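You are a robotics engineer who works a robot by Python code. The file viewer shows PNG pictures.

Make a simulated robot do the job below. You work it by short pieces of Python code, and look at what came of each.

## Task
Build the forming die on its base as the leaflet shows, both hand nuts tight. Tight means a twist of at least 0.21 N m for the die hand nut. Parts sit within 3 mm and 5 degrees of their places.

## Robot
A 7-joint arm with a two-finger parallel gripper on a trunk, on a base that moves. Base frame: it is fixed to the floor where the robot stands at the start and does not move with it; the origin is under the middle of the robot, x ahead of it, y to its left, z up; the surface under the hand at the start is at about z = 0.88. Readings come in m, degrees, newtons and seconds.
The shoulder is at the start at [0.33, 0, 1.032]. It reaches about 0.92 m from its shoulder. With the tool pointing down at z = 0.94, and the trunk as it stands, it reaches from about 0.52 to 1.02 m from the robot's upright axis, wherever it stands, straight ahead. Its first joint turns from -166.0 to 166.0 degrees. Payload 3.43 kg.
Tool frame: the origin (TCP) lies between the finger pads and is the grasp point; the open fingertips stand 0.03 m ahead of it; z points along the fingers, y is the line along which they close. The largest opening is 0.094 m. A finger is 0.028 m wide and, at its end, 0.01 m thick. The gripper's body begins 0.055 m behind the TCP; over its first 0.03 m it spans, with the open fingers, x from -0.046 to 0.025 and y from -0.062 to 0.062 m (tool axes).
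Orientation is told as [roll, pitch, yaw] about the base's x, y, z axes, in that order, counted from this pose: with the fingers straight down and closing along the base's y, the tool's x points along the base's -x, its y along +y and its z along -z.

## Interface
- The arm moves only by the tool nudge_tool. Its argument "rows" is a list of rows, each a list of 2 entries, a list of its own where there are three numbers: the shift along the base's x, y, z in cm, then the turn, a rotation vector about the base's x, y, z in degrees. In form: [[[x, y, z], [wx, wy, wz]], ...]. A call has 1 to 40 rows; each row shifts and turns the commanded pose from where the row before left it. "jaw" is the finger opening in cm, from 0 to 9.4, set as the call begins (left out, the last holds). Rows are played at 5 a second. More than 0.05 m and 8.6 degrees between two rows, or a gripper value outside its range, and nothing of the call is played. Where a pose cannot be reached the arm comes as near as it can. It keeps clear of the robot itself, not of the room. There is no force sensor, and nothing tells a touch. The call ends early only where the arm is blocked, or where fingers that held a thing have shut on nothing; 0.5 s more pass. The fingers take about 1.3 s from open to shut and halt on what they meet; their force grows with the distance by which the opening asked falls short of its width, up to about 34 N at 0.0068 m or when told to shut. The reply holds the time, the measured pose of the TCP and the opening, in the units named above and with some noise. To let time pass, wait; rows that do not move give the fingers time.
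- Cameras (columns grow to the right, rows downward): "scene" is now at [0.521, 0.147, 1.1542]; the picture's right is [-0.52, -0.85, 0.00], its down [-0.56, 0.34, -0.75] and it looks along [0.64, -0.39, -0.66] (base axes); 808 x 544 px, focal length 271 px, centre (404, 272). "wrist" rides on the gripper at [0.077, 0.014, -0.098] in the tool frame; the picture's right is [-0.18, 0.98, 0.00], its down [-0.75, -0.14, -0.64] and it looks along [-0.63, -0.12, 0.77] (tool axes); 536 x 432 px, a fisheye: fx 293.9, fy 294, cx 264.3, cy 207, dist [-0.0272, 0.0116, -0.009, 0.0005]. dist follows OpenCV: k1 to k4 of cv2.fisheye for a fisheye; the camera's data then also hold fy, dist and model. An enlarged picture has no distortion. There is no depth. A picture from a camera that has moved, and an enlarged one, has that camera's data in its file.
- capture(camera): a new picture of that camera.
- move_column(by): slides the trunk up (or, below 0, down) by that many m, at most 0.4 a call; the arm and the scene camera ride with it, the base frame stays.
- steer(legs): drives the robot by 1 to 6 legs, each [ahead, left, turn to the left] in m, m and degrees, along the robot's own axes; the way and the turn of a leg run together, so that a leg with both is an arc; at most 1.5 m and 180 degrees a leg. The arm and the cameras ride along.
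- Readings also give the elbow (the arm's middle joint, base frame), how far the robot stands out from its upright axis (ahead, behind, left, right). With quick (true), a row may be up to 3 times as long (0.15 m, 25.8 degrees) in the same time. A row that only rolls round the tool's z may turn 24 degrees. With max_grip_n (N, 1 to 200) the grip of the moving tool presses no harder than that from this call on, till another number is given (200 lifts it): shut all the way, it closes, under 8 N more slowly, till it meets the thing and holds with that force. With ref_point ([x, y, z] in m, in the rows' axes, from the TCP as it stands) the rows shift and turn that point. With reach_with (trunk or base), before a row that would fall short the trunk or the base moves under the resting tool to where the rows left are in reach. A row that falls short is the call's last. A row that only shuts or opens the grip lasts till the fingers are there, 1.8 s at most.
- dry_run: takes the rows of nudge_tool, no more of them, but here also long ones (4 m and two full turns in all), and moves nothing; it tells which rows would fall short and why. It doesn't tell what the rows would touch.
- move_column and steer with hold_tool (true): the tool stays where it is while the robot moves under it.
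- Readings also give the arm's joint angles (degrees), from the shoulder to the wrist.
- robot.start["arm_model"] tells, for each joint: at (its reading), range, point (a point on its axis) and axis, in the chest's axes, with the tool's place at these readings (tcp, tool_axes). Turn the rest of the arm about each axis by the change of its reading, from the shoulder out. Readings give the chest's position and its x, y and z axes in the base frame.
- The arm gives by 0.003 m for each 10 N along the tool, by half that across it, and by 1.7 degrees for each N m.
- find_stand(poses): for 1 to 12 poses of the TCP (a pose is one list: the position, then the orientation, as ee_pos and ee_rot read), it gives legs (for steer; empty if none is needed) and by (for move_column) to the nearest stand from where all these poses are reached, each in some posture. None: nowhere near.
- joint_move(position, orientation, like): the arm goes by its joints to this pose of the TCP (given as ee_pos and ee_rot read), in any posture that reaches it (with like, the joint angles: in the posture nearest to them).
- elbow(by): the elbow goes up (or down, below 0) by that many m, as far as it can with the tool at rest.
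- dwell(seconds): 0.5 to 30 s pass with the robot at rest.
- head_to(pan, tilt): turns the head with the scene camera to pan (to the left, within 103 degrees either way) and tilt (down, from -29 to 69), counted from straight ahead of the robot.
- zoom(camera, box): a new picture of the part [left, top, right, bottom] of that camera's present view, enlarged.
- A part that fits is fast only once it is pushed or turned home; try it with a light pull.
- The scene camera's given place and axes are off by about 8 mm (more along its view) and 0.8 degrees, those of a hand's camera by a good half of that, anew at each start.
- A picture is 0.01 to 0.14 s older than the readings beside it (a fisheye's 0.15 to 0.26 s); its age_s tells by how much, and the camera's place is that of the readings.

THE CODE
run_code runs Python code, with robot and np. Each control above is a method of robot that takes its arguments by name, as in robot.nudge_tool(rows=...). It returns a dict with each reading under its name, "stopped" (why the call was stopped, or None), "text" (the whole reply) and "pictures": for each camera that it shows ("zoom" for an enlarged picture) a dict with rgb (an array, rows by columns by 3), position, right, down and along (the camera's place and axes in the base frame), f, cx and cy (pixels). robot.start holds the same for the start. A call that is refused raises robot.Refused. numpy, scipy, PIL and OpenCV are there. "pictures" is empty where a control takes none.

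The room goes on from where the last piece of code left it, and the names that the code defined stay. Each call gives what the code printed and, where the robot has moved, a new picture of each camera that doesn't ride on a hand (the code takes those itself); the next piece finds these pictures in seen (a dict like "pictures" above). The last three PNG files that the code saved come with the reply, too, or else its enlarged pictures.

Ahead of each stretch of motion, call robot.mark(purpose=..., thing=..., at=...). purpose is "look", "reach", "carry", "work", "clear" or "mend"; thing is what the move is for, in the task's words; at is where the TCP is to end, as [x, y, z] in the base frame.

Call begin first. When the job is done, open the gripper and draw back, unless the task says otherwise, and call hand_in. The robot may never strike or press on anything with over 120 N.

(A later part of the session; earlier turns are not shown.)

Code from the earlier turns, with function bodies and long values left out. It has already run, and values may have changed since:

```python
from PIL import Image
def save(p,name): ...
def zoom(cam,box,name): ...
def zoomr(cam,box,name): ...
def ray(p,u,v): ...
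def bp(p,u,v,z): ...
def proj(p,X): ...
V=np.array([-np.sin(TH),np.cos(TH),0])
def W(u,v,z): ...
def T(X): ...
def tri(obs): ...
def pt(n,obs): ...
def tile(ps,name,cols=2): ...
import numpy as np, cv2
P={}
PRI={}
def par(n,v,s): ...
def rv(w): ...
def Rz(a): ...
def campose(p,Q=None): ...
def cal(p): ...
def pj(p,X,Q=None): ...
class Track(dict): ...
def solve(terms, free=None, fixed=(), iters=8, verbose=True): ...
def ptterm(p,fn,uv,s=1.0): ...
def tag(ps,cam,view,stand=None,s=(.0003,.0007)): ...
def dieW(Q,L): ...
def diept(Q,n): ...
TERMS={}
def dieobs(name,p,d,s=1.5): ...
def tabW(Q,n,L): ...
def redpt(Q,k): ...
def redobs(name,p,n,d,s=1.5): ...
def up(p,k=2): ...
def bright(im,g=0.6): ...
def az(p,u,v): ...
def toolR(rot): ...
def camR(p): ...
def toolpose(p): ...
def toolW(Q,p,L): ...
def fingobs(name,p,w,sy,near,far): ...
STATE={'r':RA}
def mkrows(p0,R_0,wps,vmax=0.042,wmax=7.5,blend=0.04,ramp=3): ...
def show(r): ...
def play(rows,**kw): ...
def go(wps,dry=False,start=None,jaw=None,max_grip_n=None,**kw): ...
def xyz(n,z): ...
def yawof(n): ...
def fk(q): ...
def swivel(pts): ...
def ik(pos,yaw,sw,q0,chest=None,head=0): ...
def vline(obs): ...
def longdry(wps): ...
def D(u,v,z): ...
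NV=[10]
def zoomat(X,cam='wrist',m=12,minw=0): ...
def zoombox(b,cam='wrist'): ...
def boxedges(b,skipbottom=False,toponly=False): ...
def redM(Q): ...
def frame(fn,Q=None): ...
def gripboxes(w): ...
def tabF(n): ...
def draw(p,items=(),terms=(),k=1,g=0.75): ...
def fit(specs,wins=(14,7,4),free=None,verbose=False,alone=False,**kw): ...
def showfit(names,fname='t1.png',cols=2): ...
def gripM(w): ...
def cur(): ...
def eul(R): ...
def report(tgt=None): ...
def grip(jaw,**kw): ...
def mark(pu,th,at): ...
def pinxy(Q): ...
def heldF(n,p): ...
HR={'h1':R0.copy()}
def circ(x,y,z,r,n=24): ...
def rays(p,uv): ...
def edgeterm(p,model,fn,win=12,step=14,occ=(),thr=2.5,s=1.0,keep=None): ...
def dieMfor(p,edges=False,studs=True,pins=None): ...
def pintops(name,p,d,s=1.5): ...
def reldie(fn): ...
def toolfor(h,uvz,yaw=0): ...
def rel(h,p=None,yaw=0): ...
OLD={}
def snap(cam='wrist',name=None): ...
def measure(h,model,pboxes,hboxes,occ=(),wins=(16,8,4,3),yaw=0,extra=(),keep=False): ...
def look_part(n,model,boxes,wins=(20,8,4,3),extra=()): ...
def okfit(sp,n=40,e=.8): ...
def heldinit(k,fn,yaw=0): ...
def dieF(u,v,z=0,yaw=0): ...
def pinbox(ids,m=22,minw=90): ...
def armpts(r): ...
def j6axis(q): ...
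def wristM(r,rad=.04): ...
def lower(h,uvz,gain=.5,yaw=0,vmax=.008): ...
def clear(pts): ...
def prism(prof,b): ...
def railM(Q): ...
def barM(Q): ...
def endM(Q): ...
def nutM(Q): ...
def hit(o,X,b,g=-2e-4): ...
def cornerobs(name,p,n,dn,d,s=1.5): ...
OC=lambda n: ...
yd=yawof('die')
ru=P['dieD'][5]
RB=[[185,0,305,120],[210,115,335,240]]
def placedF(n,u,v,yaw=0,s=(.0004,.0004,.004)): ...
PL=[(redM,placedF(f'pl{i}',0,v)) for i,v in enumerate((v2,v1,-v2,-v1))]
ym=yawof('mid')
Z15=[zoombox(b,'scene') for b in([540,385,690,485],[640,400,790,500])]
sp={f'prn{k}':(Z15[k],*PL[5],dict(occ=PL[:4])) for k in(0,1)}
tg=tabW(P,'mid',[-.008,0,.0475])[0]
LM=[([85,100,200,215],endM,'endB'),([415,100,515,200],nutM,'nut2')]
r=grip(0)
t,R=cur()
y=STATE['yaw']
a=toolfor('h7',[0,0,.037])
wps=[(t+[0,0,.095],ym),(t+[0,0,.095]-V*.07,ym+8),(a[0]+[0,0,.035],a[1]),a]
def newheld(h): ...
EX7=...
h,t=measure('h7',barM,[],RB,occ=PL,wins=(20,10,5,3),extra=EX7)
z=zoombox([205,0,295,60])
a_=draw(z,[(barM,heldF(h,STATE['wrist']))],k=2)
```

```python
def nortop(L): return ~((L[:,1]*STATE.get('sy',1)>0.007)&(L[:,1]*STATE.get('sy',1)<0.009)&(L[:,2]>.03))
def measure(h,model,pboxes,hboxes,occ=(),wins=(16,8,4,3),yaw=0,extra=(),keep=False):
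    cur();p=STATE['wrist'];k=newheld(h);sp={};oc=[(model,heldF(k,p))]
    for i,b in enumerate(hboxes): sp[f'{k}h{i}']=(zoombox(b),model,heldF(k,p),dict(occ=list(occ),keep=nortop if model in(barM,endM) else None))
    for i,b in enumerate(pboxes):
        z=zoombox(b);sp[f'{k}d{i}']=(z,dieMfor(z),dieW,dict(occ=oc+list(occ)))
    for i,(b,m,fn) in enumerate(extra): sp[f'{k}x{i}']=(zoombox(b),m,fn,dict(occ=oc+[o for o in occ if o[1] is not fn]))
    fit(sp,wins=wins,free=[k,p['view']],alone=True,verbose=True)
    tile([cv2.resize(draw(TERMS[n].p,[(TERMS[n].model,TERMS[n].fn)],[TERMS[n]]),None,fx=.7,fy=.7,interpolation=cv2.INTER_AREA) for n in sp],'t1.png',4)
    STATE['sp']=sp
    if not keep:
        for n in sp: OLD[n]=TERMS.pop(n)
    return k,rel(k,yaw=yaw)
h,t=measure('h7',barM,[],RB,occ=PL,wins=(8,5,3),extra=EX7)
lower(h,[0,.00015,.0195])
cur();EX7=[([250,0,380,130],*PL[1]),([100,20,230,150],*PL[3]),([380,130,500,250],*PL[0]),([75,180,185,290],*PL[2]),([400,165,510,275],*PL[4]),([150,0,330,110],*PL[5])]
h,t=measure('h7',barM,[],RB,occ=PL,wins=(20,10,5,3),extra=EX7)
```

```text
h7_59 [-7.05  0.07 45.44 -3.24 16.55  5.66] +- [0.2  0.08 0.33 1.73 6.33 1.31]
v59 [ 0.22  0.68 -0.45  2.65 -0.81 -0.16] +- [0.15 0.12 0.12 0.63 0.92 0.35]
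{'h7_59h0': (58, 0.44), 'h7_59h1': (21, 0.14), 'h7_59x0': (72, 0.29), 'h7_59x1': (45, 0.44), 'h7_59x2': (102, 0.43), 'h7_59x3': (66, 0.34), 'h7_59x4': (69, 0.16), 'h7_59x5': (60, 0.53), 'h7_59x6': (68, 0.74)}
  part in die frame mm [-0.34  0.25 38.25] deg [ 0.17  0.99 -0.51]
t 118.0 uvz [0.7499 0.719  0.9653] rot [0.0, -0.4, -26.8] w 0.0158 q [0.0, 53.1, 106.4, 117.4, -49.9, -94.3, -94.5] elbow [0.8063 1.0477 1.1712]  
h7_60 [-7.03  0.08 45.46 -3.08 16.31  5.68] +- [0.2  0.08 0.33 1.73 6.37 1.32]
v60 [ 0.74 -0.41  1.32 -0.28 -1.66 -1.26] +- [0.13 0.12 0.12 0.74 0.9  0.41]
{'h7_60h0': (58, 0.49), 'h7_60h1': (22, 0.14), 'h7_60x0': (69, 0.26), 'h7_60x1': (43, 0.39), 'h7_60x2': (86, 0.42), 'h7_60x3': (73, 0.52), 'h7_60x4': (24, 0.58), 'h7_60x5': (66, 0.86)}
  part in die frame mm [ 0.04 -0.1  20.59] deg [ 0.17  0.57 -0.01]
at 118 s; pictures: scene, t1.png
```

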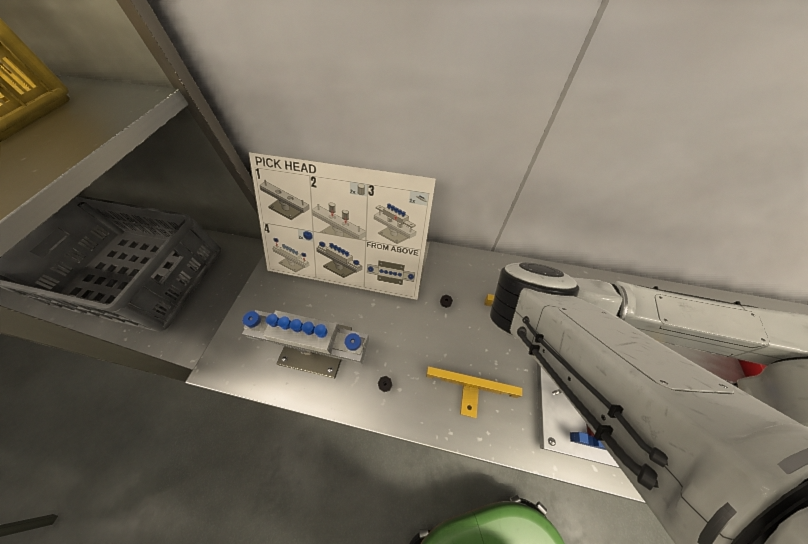

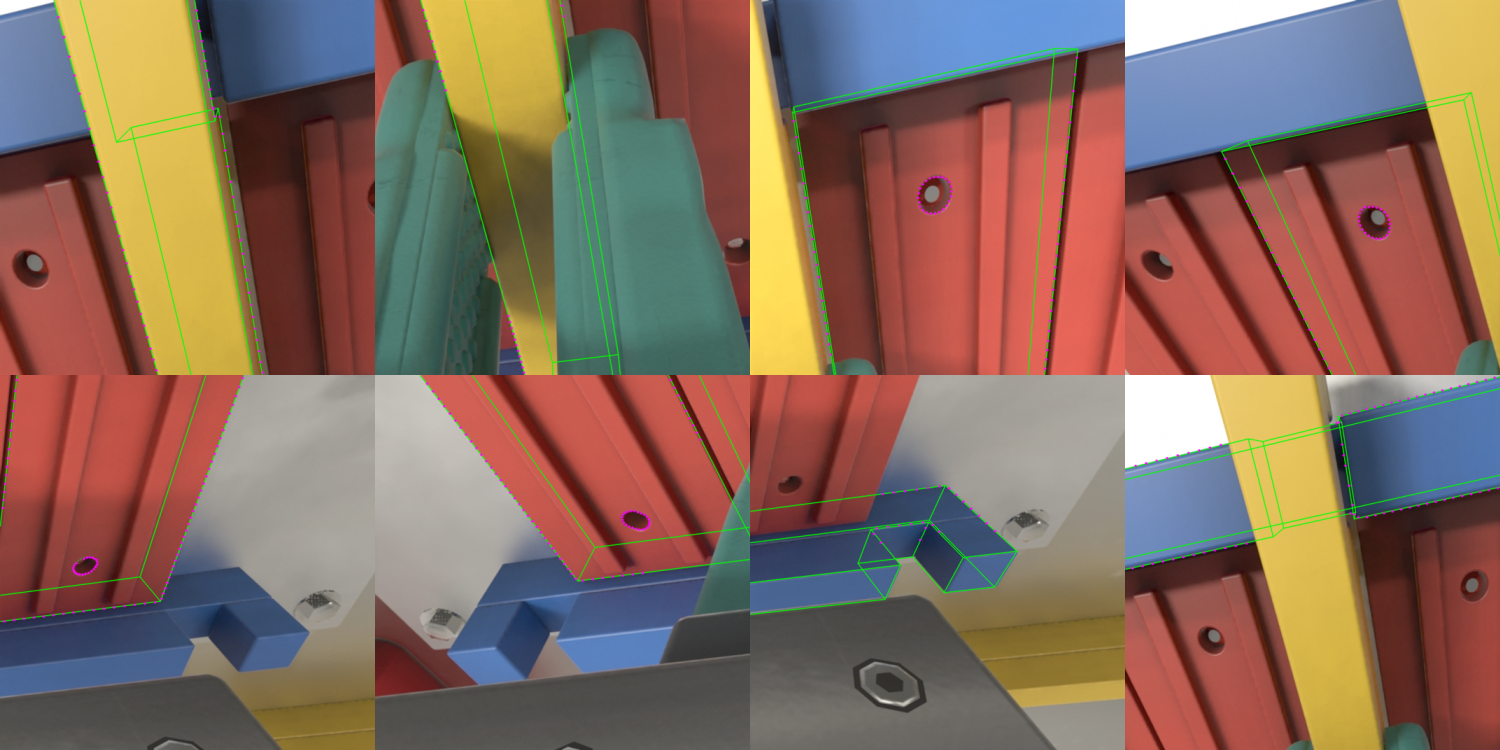

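```python
P['barD'][1]=P['railD'][1];PRI['barD'][0][1]=P['railD'][1];PRI['barD'][1][1]=1e-5
h,t=measure('h7',barM,[],RB,occ=PL,wins=(8,5,3),extra=EX7)
assert abs(t[0])<.0007 and abs(t[1])<.0007
lower(h,[0,.00015,-.0008])
cur();EX7=[([255,0,395,140],*PL[1]),([75,25,215,165],*PL[3]),([400,145,520,265],*PL[0]),([55,195,165,305],*PL[2])]
STATE['sx']=.002
h,t=measure(h,barM,[],RB,occ=PL,wins=(20,10,5,3),extra=EX7)
Image.fromarray(draw(STATE['wrist'],[(barM,dieF(0,0))],k=2)).save('w0.png')
```

```text
h7_60 [-7.15  0.07 46.06 -0.9   1.68  2.27] +- [0.19 0.07 0.32 1.66 6.14 1.25]
v60 [ 0.74 -0.41  1.32 -0.27 -1.64 -1.26] +- [0.13 0.12 0.12 0.74 0.9  0.41]
{'h7_60h0': (58, 0.09), 'h7_60h1': (22, 0.07), 'h7_60x0': (69, 0.26), 'h7_60x1': (43, 0.4), 'h7_60x2': (86, 0.42), 'h7_60x3': (73, 0.51), 'h7_60x4': (24, 0.61), 'h7_60x5': (66, 0.86)}
  part in die frame mm [ 0.16 -0.11 19.99] deg [ 0.05 -0.26  0.19]
t 119.5 uvz [0.7492 0.719  0.9468] rot [-0.1, -0.2, -26.8] w 0.0158 q [-0.8, 52.0, 108.2, 115.2, -48.5, -92.2, -93.0] elbow [0.8    1.0478 1.1656]  
h7_61 [-7.15  0.09 45.8  -0.04  2.02  2.02] +- [2.   0.25 1.17 1.99 8.85 1.94]
v61 [ 0.61  0.06 -0.6   0.17  0.93 -0.43] +- [0.15 0.12 0.11 0.76 1.06 0.71]
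{'h7_61h0': (25, 0.04), 'h7_61h1': (18, 0.04), 'h7_61x0': (62, 0.19), 'h7_61x1': (42, 0.25), 'h7_61x2': (54, 0.29), 'h7_61x3': (67, 0.43)}
  part in die frame mm [0.25 0.53 0.57] deg [-0.03  0.07  0.25]
at 120 s; pictures: scene, t1.png, w0.png
```

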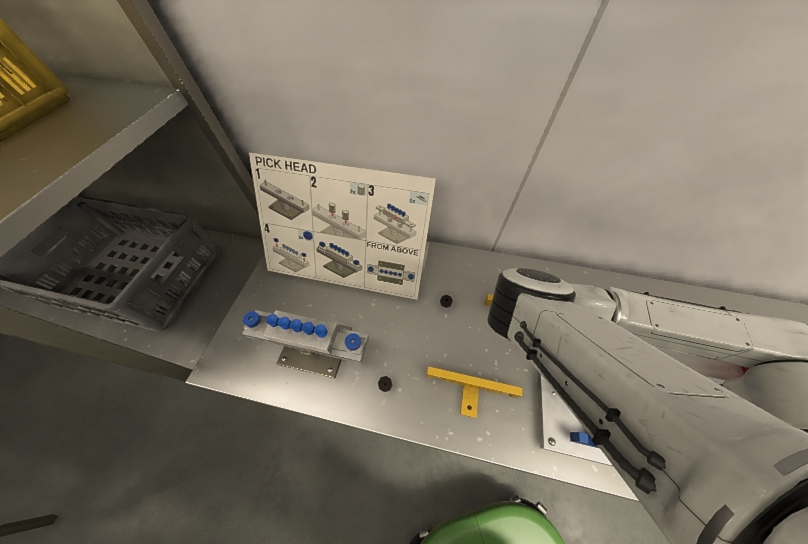

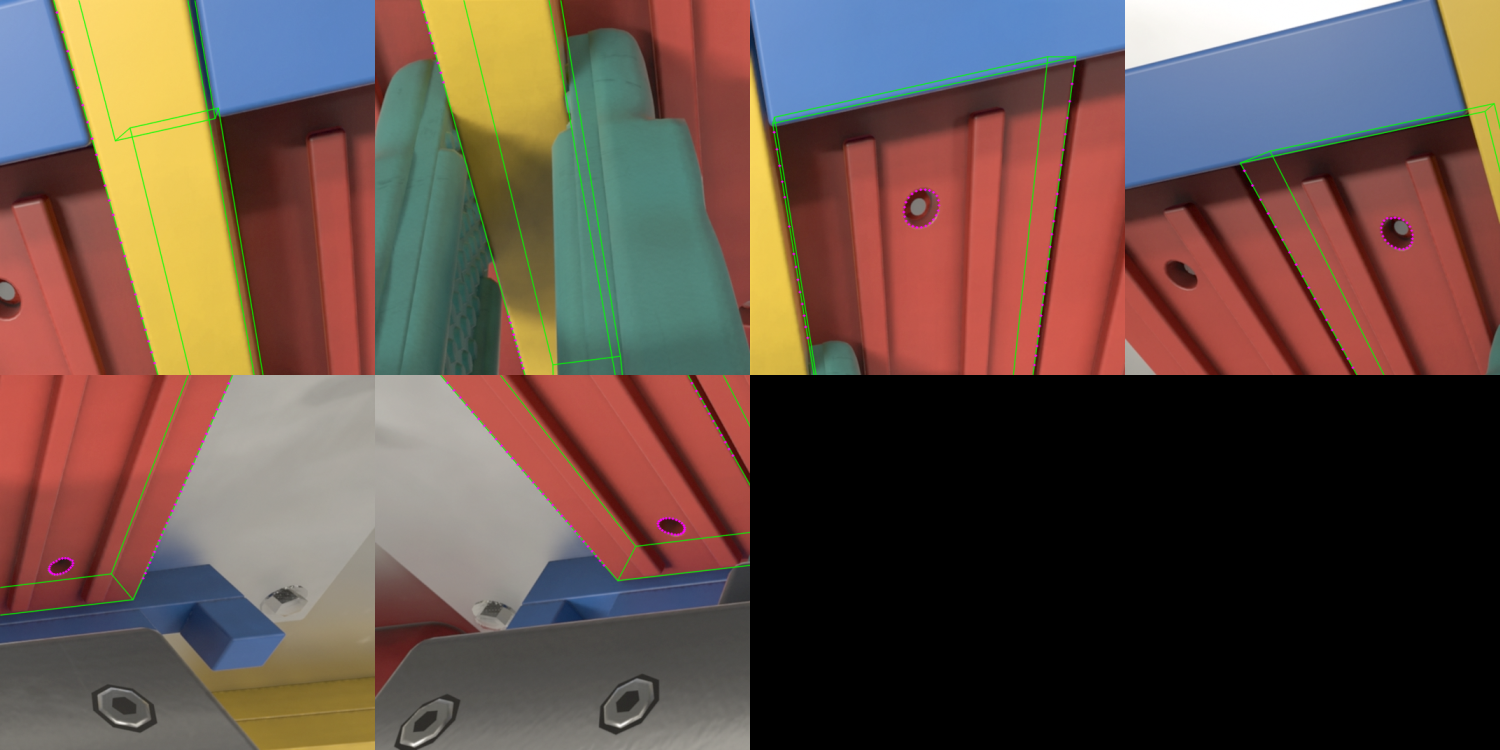

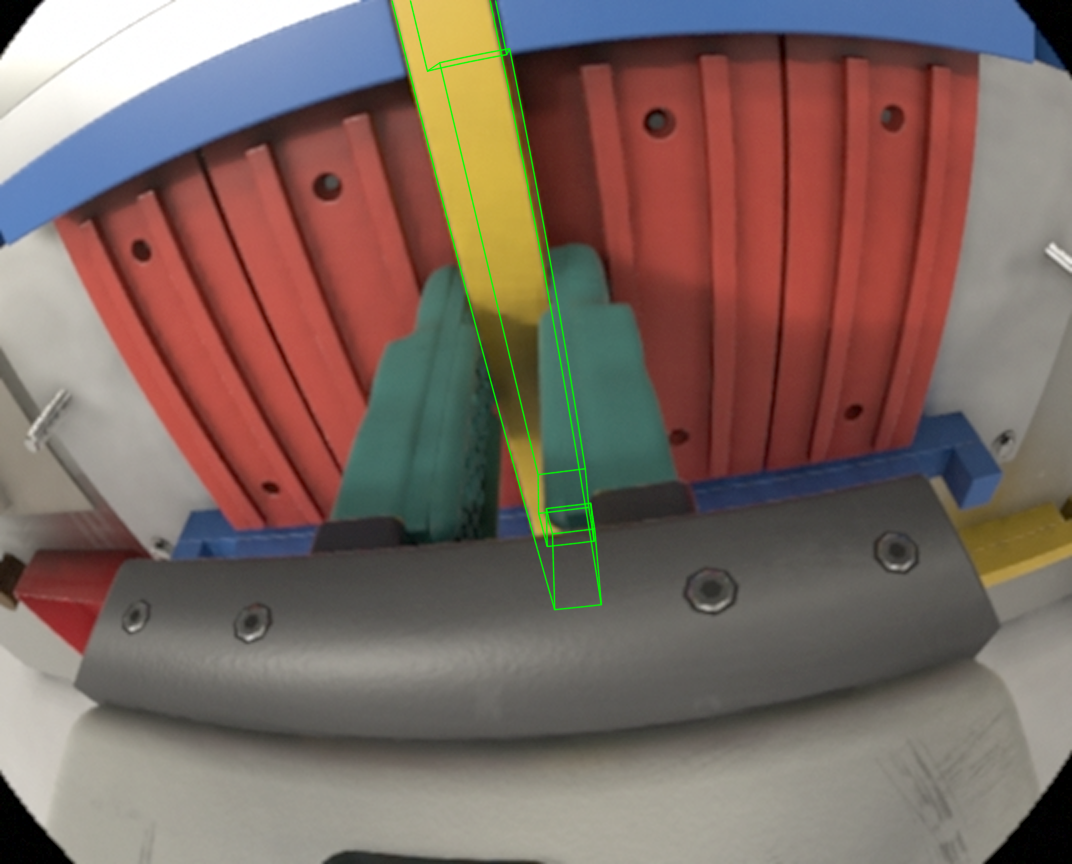

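```python
t,R=cur();yb=yawof('endB')-180
mark('clear','yellow middle cross bar',t+[0,0,.06])
grip(2.3)
PL.append((barM,placedF('pmid',0,0,0,(.0006,.0006,.006))))
tg=tabW(P,'endB',[0,0,.0475])[0]
mark('reach','right yellow end bar',tg)
wps=[(t+[0,0,.06],yd),(tg+[0,0,.075],yb),(tg+[0,0,.03],yb)]
r=go(wps,start=(t,R),blend=[.03,.03])
look_part('endB',endM,[[190,0,310,120],[100,70,240,210]]);report(tg)
S16=snap('scene');Z16=[zoombox(b,'scene') for b in([570,345,760,480],)];tile([draw(p,PL[6:]) for p in Z16],'t2.png',1)
```

```text
t 120.4 uvz [0.7506 0.72   0.9445] rot [-0.4, -0.4, -26.8] w 0.0226 q [-1.1, 51.9, 108.6, 115.3, -47.8, -91.7, -93.1] elbow [0.8025 1.0478 1.1624]  
t 124.2 uvz [0.7406 1.0647 0.9551] rot [-0.1, -0.5, -117.2] w 0.0226 q [-40.7, 95.9, 143.7, 125.3, -57.8, -43.9, 22.0] elbow [0.6894 1.2816 1.4087]  
v62 [-0.23 -0.08 -0.55  0.03  0.98 -0.44] +- [0.23 0.31 0.35 1.79 1.55 1.41]
{'endB_62_0': (121, 0.33), 'endB_62_1': (89, 0.37)}
  tool uvz [0.7411 1.065  0.9552] rpy [  -0.18   -0.55 -117.33] err mm [-1.1  -0.6  28.49]
at 124 s; pictures: scene, w0.png, t1.png, t2.png
```

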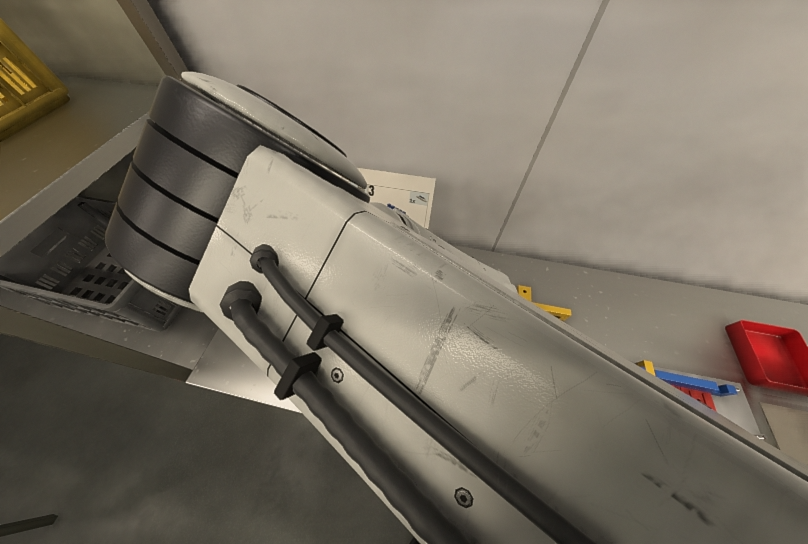

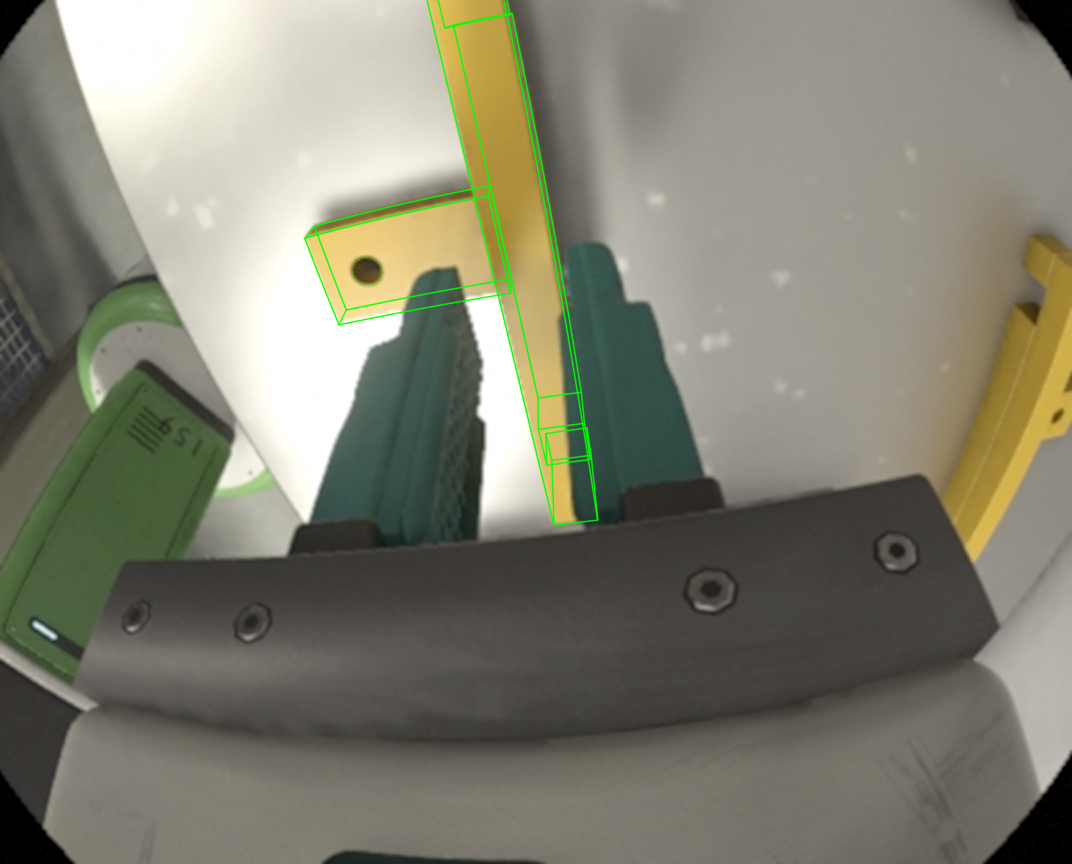

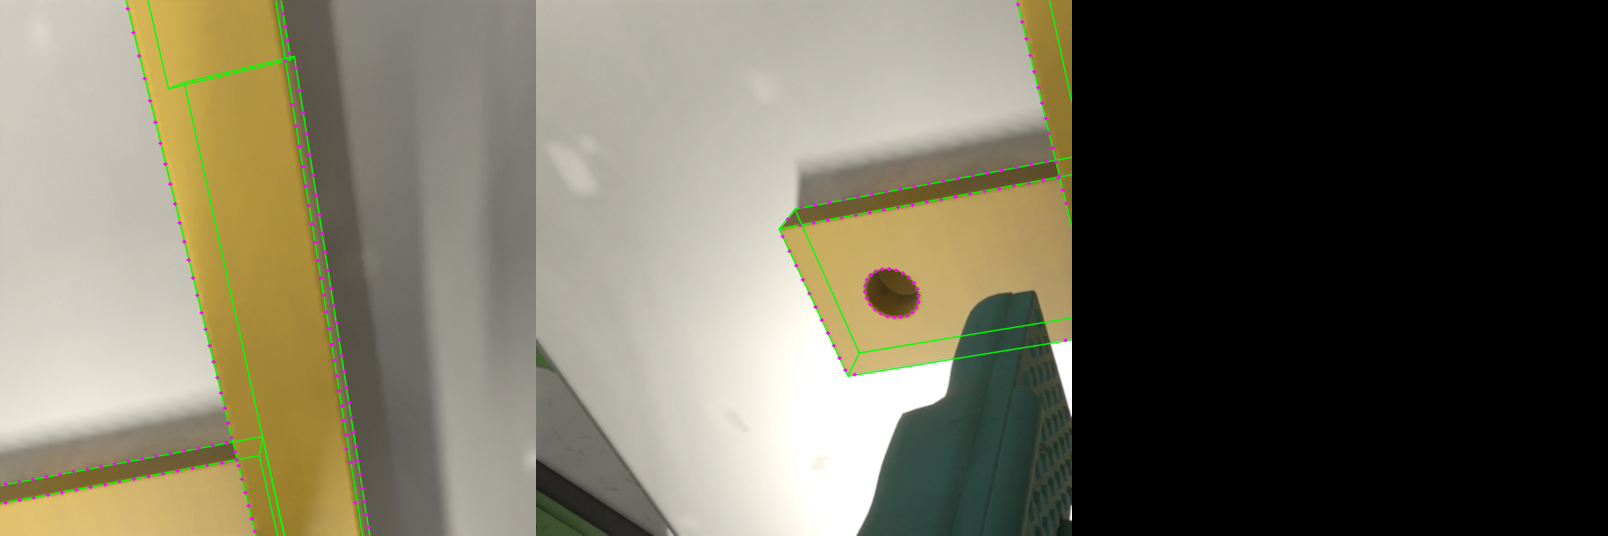

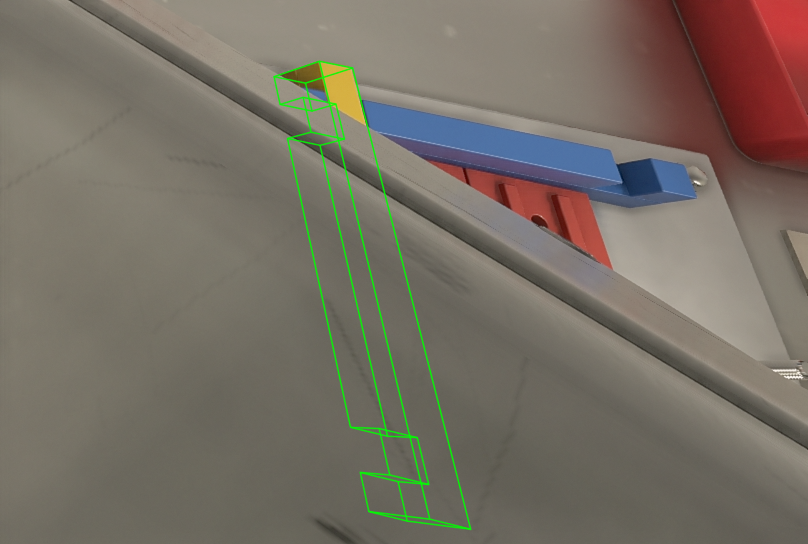

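```python
go([(tg,yb)],vmax=.015,jaw=2.8)
TB=[100,90,240,230]
look_part('endB',endM,[RB[0],TB]);report(tg)
assert okfit(STATE['sp'],30,1.0)
solve(TERMS,verbose=['tabD','barD'])
heldinit('h8',tabF('endB'),180);P['h8'][2]-=.001
nv=P['railD'][3]
t,R=cur();y=STATE['yaw'];STATE['yaw']=yd;a=toolfor('h8',[0,-nv,.037],180);STATE['yaw']=y;print(a)
mark('carry','right yellow end bar',a[0]-[0,0,.037])
wps=[(t+[0,0,.095],yb),(a[0]+[0,0,.035],a[1]),a]
go(wps,start=(t,R),blend=[.025,.02],dry=True)
r=grip(0);assert .011<r['grip_width']<.018
r=go(wps,start=(t,R),blend=[.025,.02],vmax=.038);report(a[0]);print(clear(armpts(r)),T(j6axis(r['joint angles'])))
Image.fromarray(draw(STATE['wrist'],[(endM,heldF('h8',STATE['wrist']))],k=2)).save('w0.png')
```

```text
t 125.7 uvz [0.7421 1.0677 0.9275] rot [-0.3, -0.1, -117.1] w 0.0277 q [-45.6, 88.5, 141.3, 121.3, -56.0, -49.3, 28.0] elbow [0.6664 1.2901 1.3645]  
v64 [ 0.27  1.02 -1.17  0.9  -0.37  0.24] +- [0.18 0.27 0.26 1.8  1.39 1.24]
{'endB_64_0': (91, 0.12), 'endB_64_1': (92, 0.37)}
  tool uvz [0.7423 1.0662 0.9263] rpy [  -0.33   -0.06 -117.25] err mm [ 0.14  0.58 -0.45]
barD [97.8   7.9  33.07 74.27  8.97 17.25] +- [0.13 0.01 0.12 0.16 0.12 0.21]
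tabD [15.88 64.68  9.57 49.02  5.08] +- [0.1  0.17 0.15 0.15 0.08]
[-0.0004  0.      0.047   0.      0.      0.    ] [-0.3644  0.0831  0.2118]
(array([0.9425, 0.1751, 0.9817]), array([  0.    ,   0.    , -27.1965]))
18 every row is in reach
t 126.4 uvz [0.7419 1.0678 0.9272] rot [0.2, -0.1, -117.3] w 0.0159 q [-45.8, 88.4, 141.3, 121.6, -55.1, -49.4, 27.5] elbow [0.6613 1.2901 1.3607]  
t 131.4 uvz [0.7571 0.5875 0.9843] rot [0.0, 0.4, -27.4] w 0.0159 q [26.2, 52.3, 89.5, 99.4, -53.1, -96.1, -96.0] elbow [0.8262 0.9127 1.1747]  
  tool uvz [0.757  0.5907 0.9825] rpy [  0.11   0.38 -27.37] err mm [-0.18  2.85  0.77]
[np.float64(0.441), np.float64(0.128)] [-0.9943  0.1064  0.0063]
at 131 s; pictures: scene, t1.png, w0.png
```

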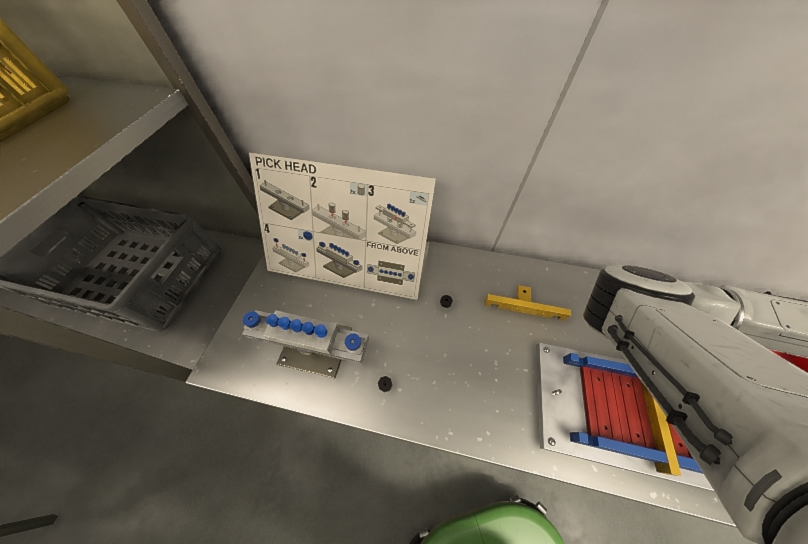

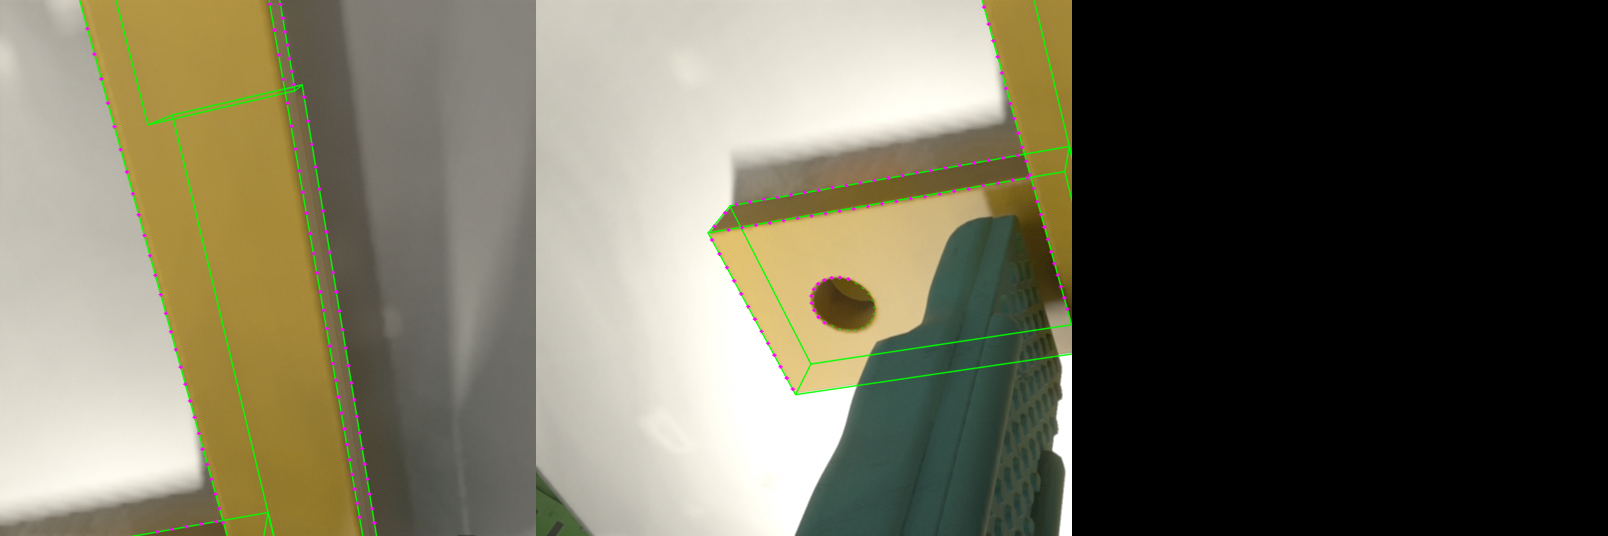

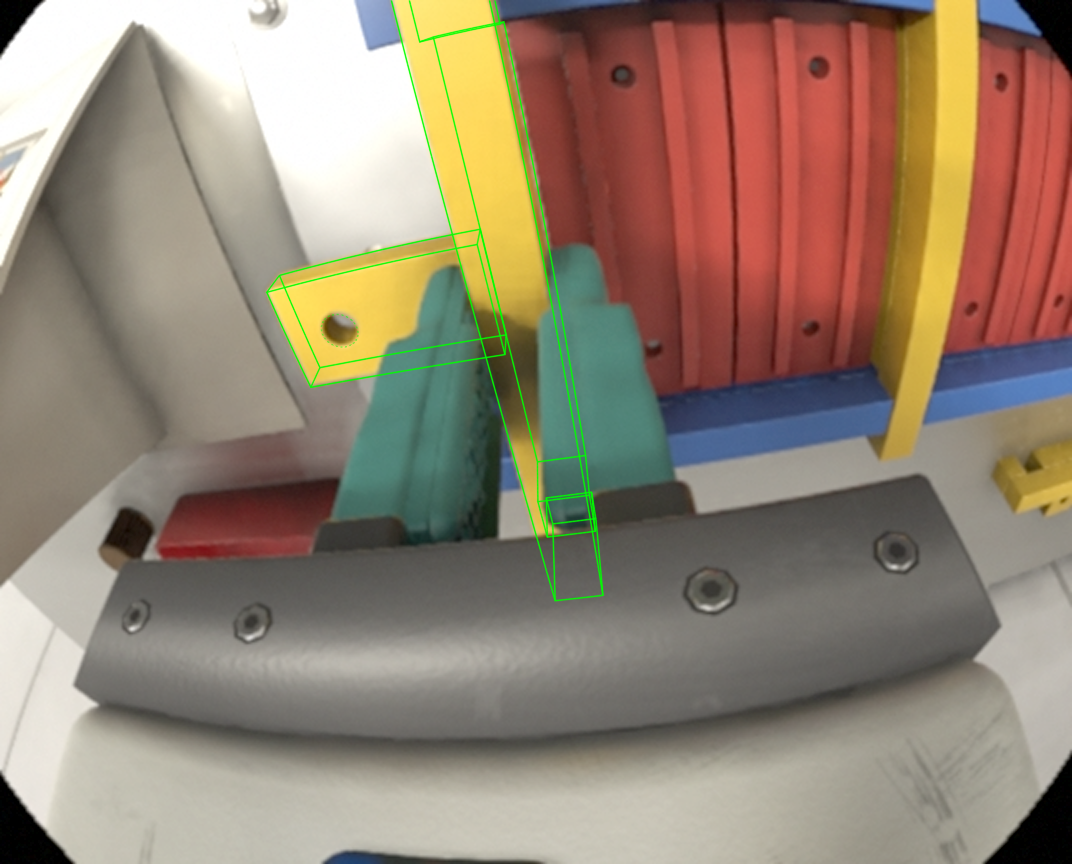

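```python
STATE['sy']=-1;STATE['sx']=.002
EX8=[([250,0,370,120],*PL[2]),([350,0,470,120],*PL[3]),([350,110,470,230],*PL[3]),([410,110,530,240],*PL[6]),([150,0,330,110],*PL[5]),([330,150,440,260],*PL[4])]
h,t=measure('h8',endM,[],RB+[TB],occ=PL,wins=(30,16,8,5,3),extra=EX8,yaw=180)
def good(e=.9): return all(np.median(np.abs(OLD[n](P)))*OLD[n].sc<e for n in STATE['sp'] if len(OLD[n].meas)>5) and sum(len(OLD[n].meas) for n in STATE['sp'])>300
assert good()
lower(h,[0,-nv+.0001,.0195],yaw=180)
cur();EX8=[([250,0,380,130],*PL[2]),([365,0,485,120],*PL[3]),([370,120,490,240],*PL[3]),([425,120,535,250],*PL[6]),([150,0,330,110],*PL[5]),([335,160,445,270],*PL[4])]
h,t=measure(h,endM,[],RB+[TB],occ=PL,wins=(30,16,8,5,3),extra=EX8,yaw=180)
```

```text
h8_65 [-0.69  0.27 46.21 -2.18  1.24  2.05] +- [0.11 0.08 0.26 1.38 5.2  1.17]
v65 [-1.29 -1.23  0.91 -1.35 -0.51 -1.35] +- [0.18 0.23 0.17 1.4  1.13 0.58]
{'h8_65h0': (61, 0.65), 'h8_65h1': (33, 0.18), 'h8_65h2': (99, 0.21), 'h8_65x0': (83, 0.28), 'h8_65x1': (97, 0.33), 'h8_65x2': (105, 0.4), 'h8_65x3': (23, 2.38), 'h8_65x4': (40, 0.72), 'h8_65x5': (53, 0.14)}
  part in die frame mm [  -0.65 -129.75   38.53] deg [ 0.18  0.39 -0.37]
Traceback (most recent call last):
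  File "code70", line 5, in <module>
    assert good()
           ~~~~^^
AssertionError
at 131 s; pictures: t1.png
```

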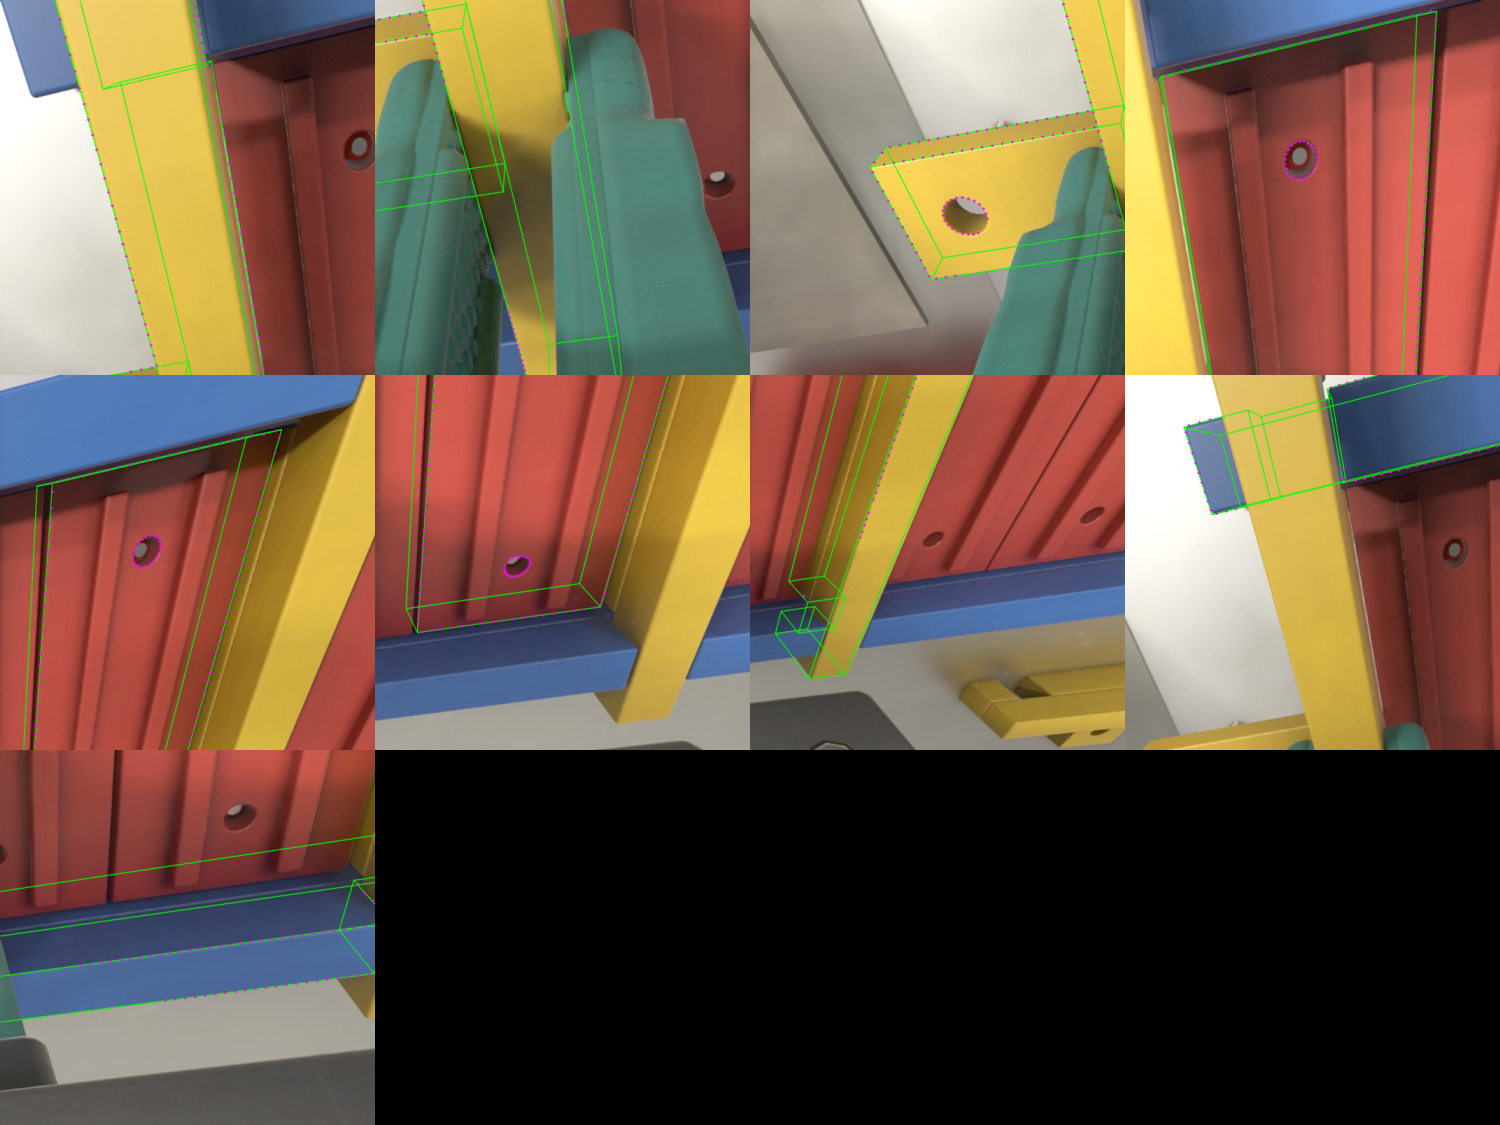

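```python
lower(h,[0,-nv+.0001,.0195],yaw=180)
cur();EX8=[([250,0,380,130],*PL[2]),([365,0,485,120],*PL[3]),([370,120,490,240],*PL[3]),([150,0,330,110],*PL[5]),([335,160,445,270],*PL[4])]
h,t=measure(h,endM,[],RB+[TB],occ=PL,wins=(30,16,8,5,3),extra=EX8,yaw=180)
assert good(1.2) and abs(t[0])<.0009 and abs(t[1]+nv)<.0009 and t[2]<.0225
lower(h,[0,-nv+.0001,-.001],yaw=180)
cur();EX8=[([255,0,395,140],*PL[2]),([385,0,505,120],*PL[3]),([385,135,505,255],*PL[3]),([335,170,445,280],*PL[4])]
h,t=measure(h,endM,[],RB+[TB],occ=PL,wins=(30,16,8,5,3),extra=EX8,yaw=180)
Image.fromarray(draw(STATE['wrist'],[(endM,dieF(0,-nv,0,180))],k=2)).save('w0.png')
```

```text
t 132.8 uvz [0.7573 0.5884 0.9656] rot [0.1, -0.1, -27.1] w 0.0159 q [26.3, 51.6, 91.1, 97.5, -51.7, -94.0, -95.8] elbow [0.824  0.9157 1.1715]  
h8_66 [-0.85  0.07 46.7  -0.19  2.34  2.38] +- [0.11 0.07 0.23 1.26 5.05 1.11]
v66 [-0.79 -1.    0.03 -0.39 -0.37 -0.84] +- [0.16 0.21 0.16 1.46 1.12 0.61]
{'h8_66h0': (61, 0.12), 'h8_66h1': (34, 0.08), 'h8_66h2': (98, 0.28), 'h8_66x0': (106, 0.16), 'h8_66x1': (96, 0.34), 'h8_66x2': (111, 0.2), 'h8_66x3': (52, 0.73)}
  part in die frame mm [   0.18 -130.96   18.02] deg [ 0.18  0.01 -0.01]
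t 134.2 uvz [0.7574 0.5877 0.9483] rot [0.0, -0.1, -27.1] w 0.0159 q [26.1, 50.3, 91.9, 95.7, -50.2, -92.3, -94.6] elbow [0.8161 0.9128 1.1634]  
h8_67 [-0.82  0.1  46.59 -0.23  2.24  1.7 ] +- [0.11 0.07 0.23 1.25 5.03 1.1 ]
v67 [ 0.36 -0.56 -1.24  0.28 -0.43 -0.71] +- [0.19 0.21 0.22 1.56 1.41 0.93]
{'h8_67h0': (61, 0.13), 'h8_67h1': (34, 0.15), 'h8_67h2': (97, 0.19), 'h8_67x0': (101, 0.32), 'h8_67x1': (82, 0.38), 'h8_67x2': (101, 0.29)}
  part in die frame mm [   0.93 -131.39    0.56] deg [0.18 0.08 0.03]
at 134 s; pictures: scene, t1.png, w0.png
```

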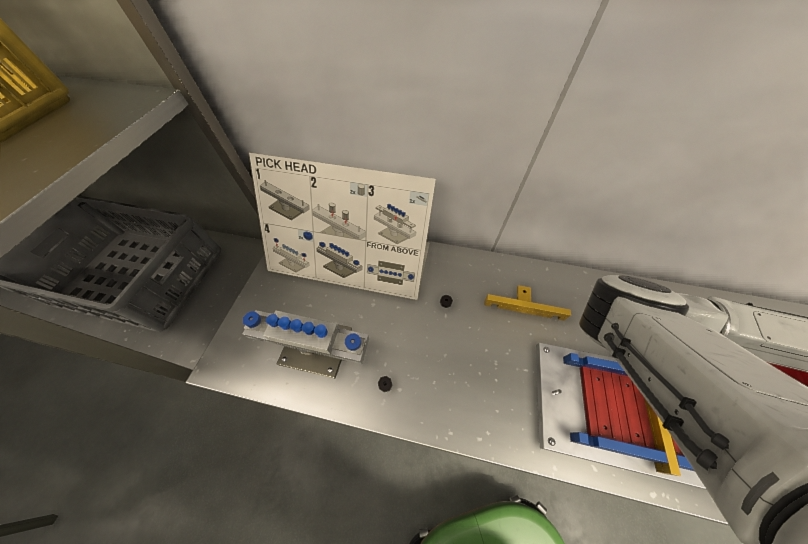

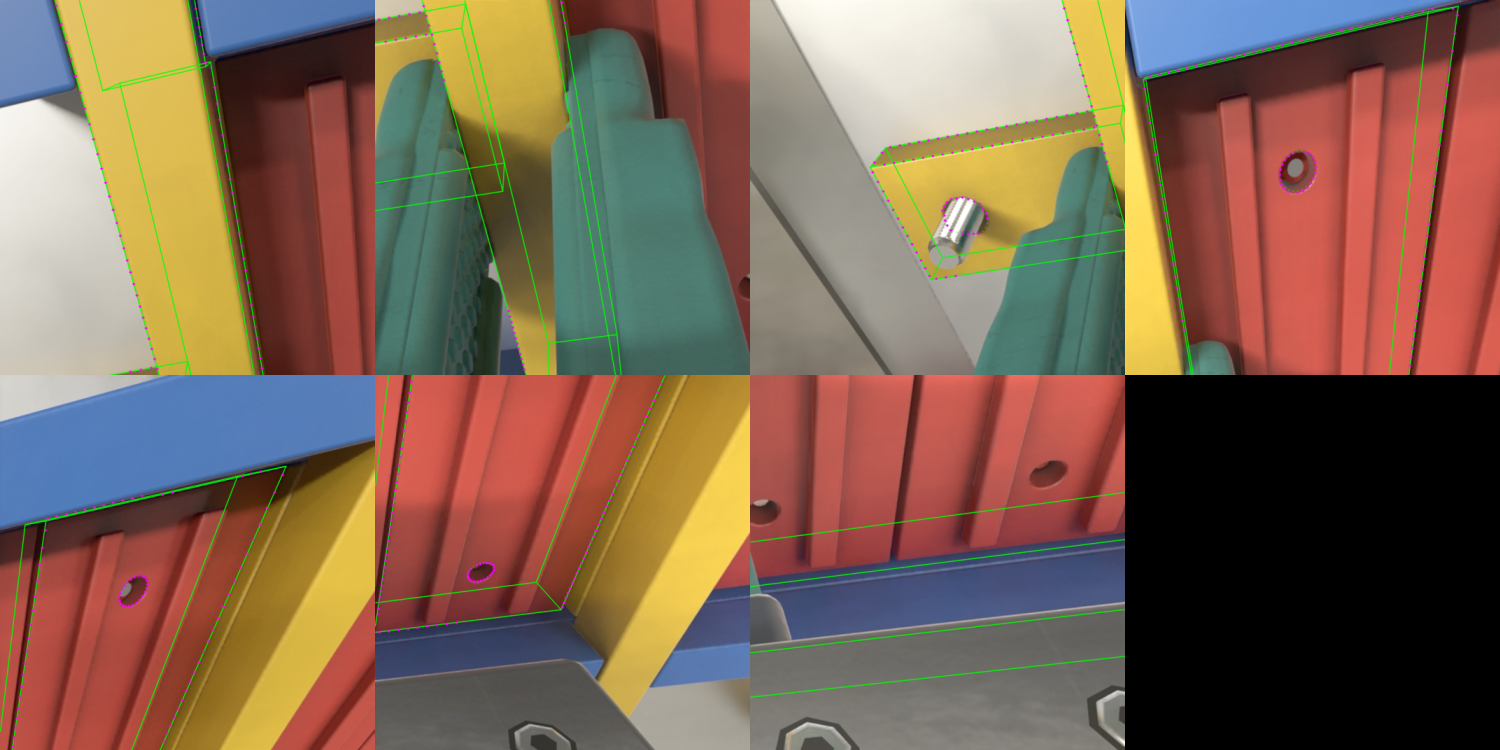

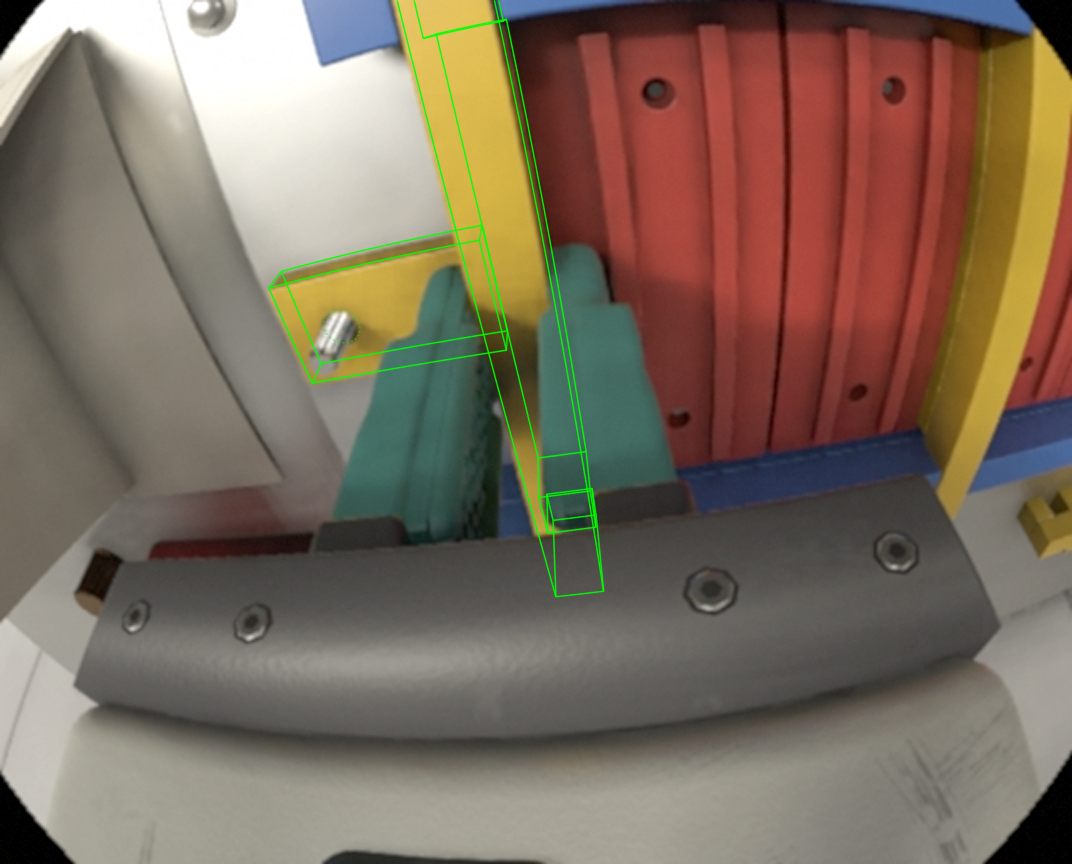

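```python
t,R=cur();ya=yawof('endA');WR=STATE['wrist']
mark('clear','right yellow end bar',t+[0,0,.06])
grip(2.3)
PL.append((endM,placedF('pendR',0,-nv,180,(.0006,.0006,.006))))
tg=tabW(P,'endA',[0,0,.048])[0]
mark('reach','left yellow end bar',tg)
wps=[(t+[0,0,.06],yd),(tg+[0,0,.075],ya),(tg+[0,0,.03],ya)]
go(wps,start=(t,R),blend=[.03,.03],dry=True)
r=go(wps,start=(t,R),blend=[.03,.03])
look_part('endA',endM,[[190,0,310,120],[255,50,395,190]]);report(tg)
```

```text
t 135.2 uvz [0.7579 0.5869 0.9444] rot [0.0, -0.1, -27.1] w 0.0226 q [26.1, 50.2, 92.1, 95.5, -50.1, -92.1, -94.5] elbow [0.8174 0.9132 1.1648]  
17 every row is in reach
t 139.1 uvz [0.9471 0.951  0.9562] rot [-0.2, 0.0, -117.1] w 0.0226 q [-24.0, 76.3, 115.0, 95.9, -72.5, -67.6, 38.8] elbow [0.7805 1.2003 1.2977]  
v68 [-0.24  0.42 -0.26  0.33  0.67 -0.42] +- [0.28 0.29 0.34 1.77 1.67 1.31]
{'endA_68_0': (118, 0.38), 'endA_68_1': (150, 0.25)}
  tool uvz [0.9468 0.9509 0.955 ] rpy [  -0.14    0.1  -117.24] err mm [ 0.46 -0.54 27.82]
at 139 s; pictures: scene, w0.png, t1.png
```

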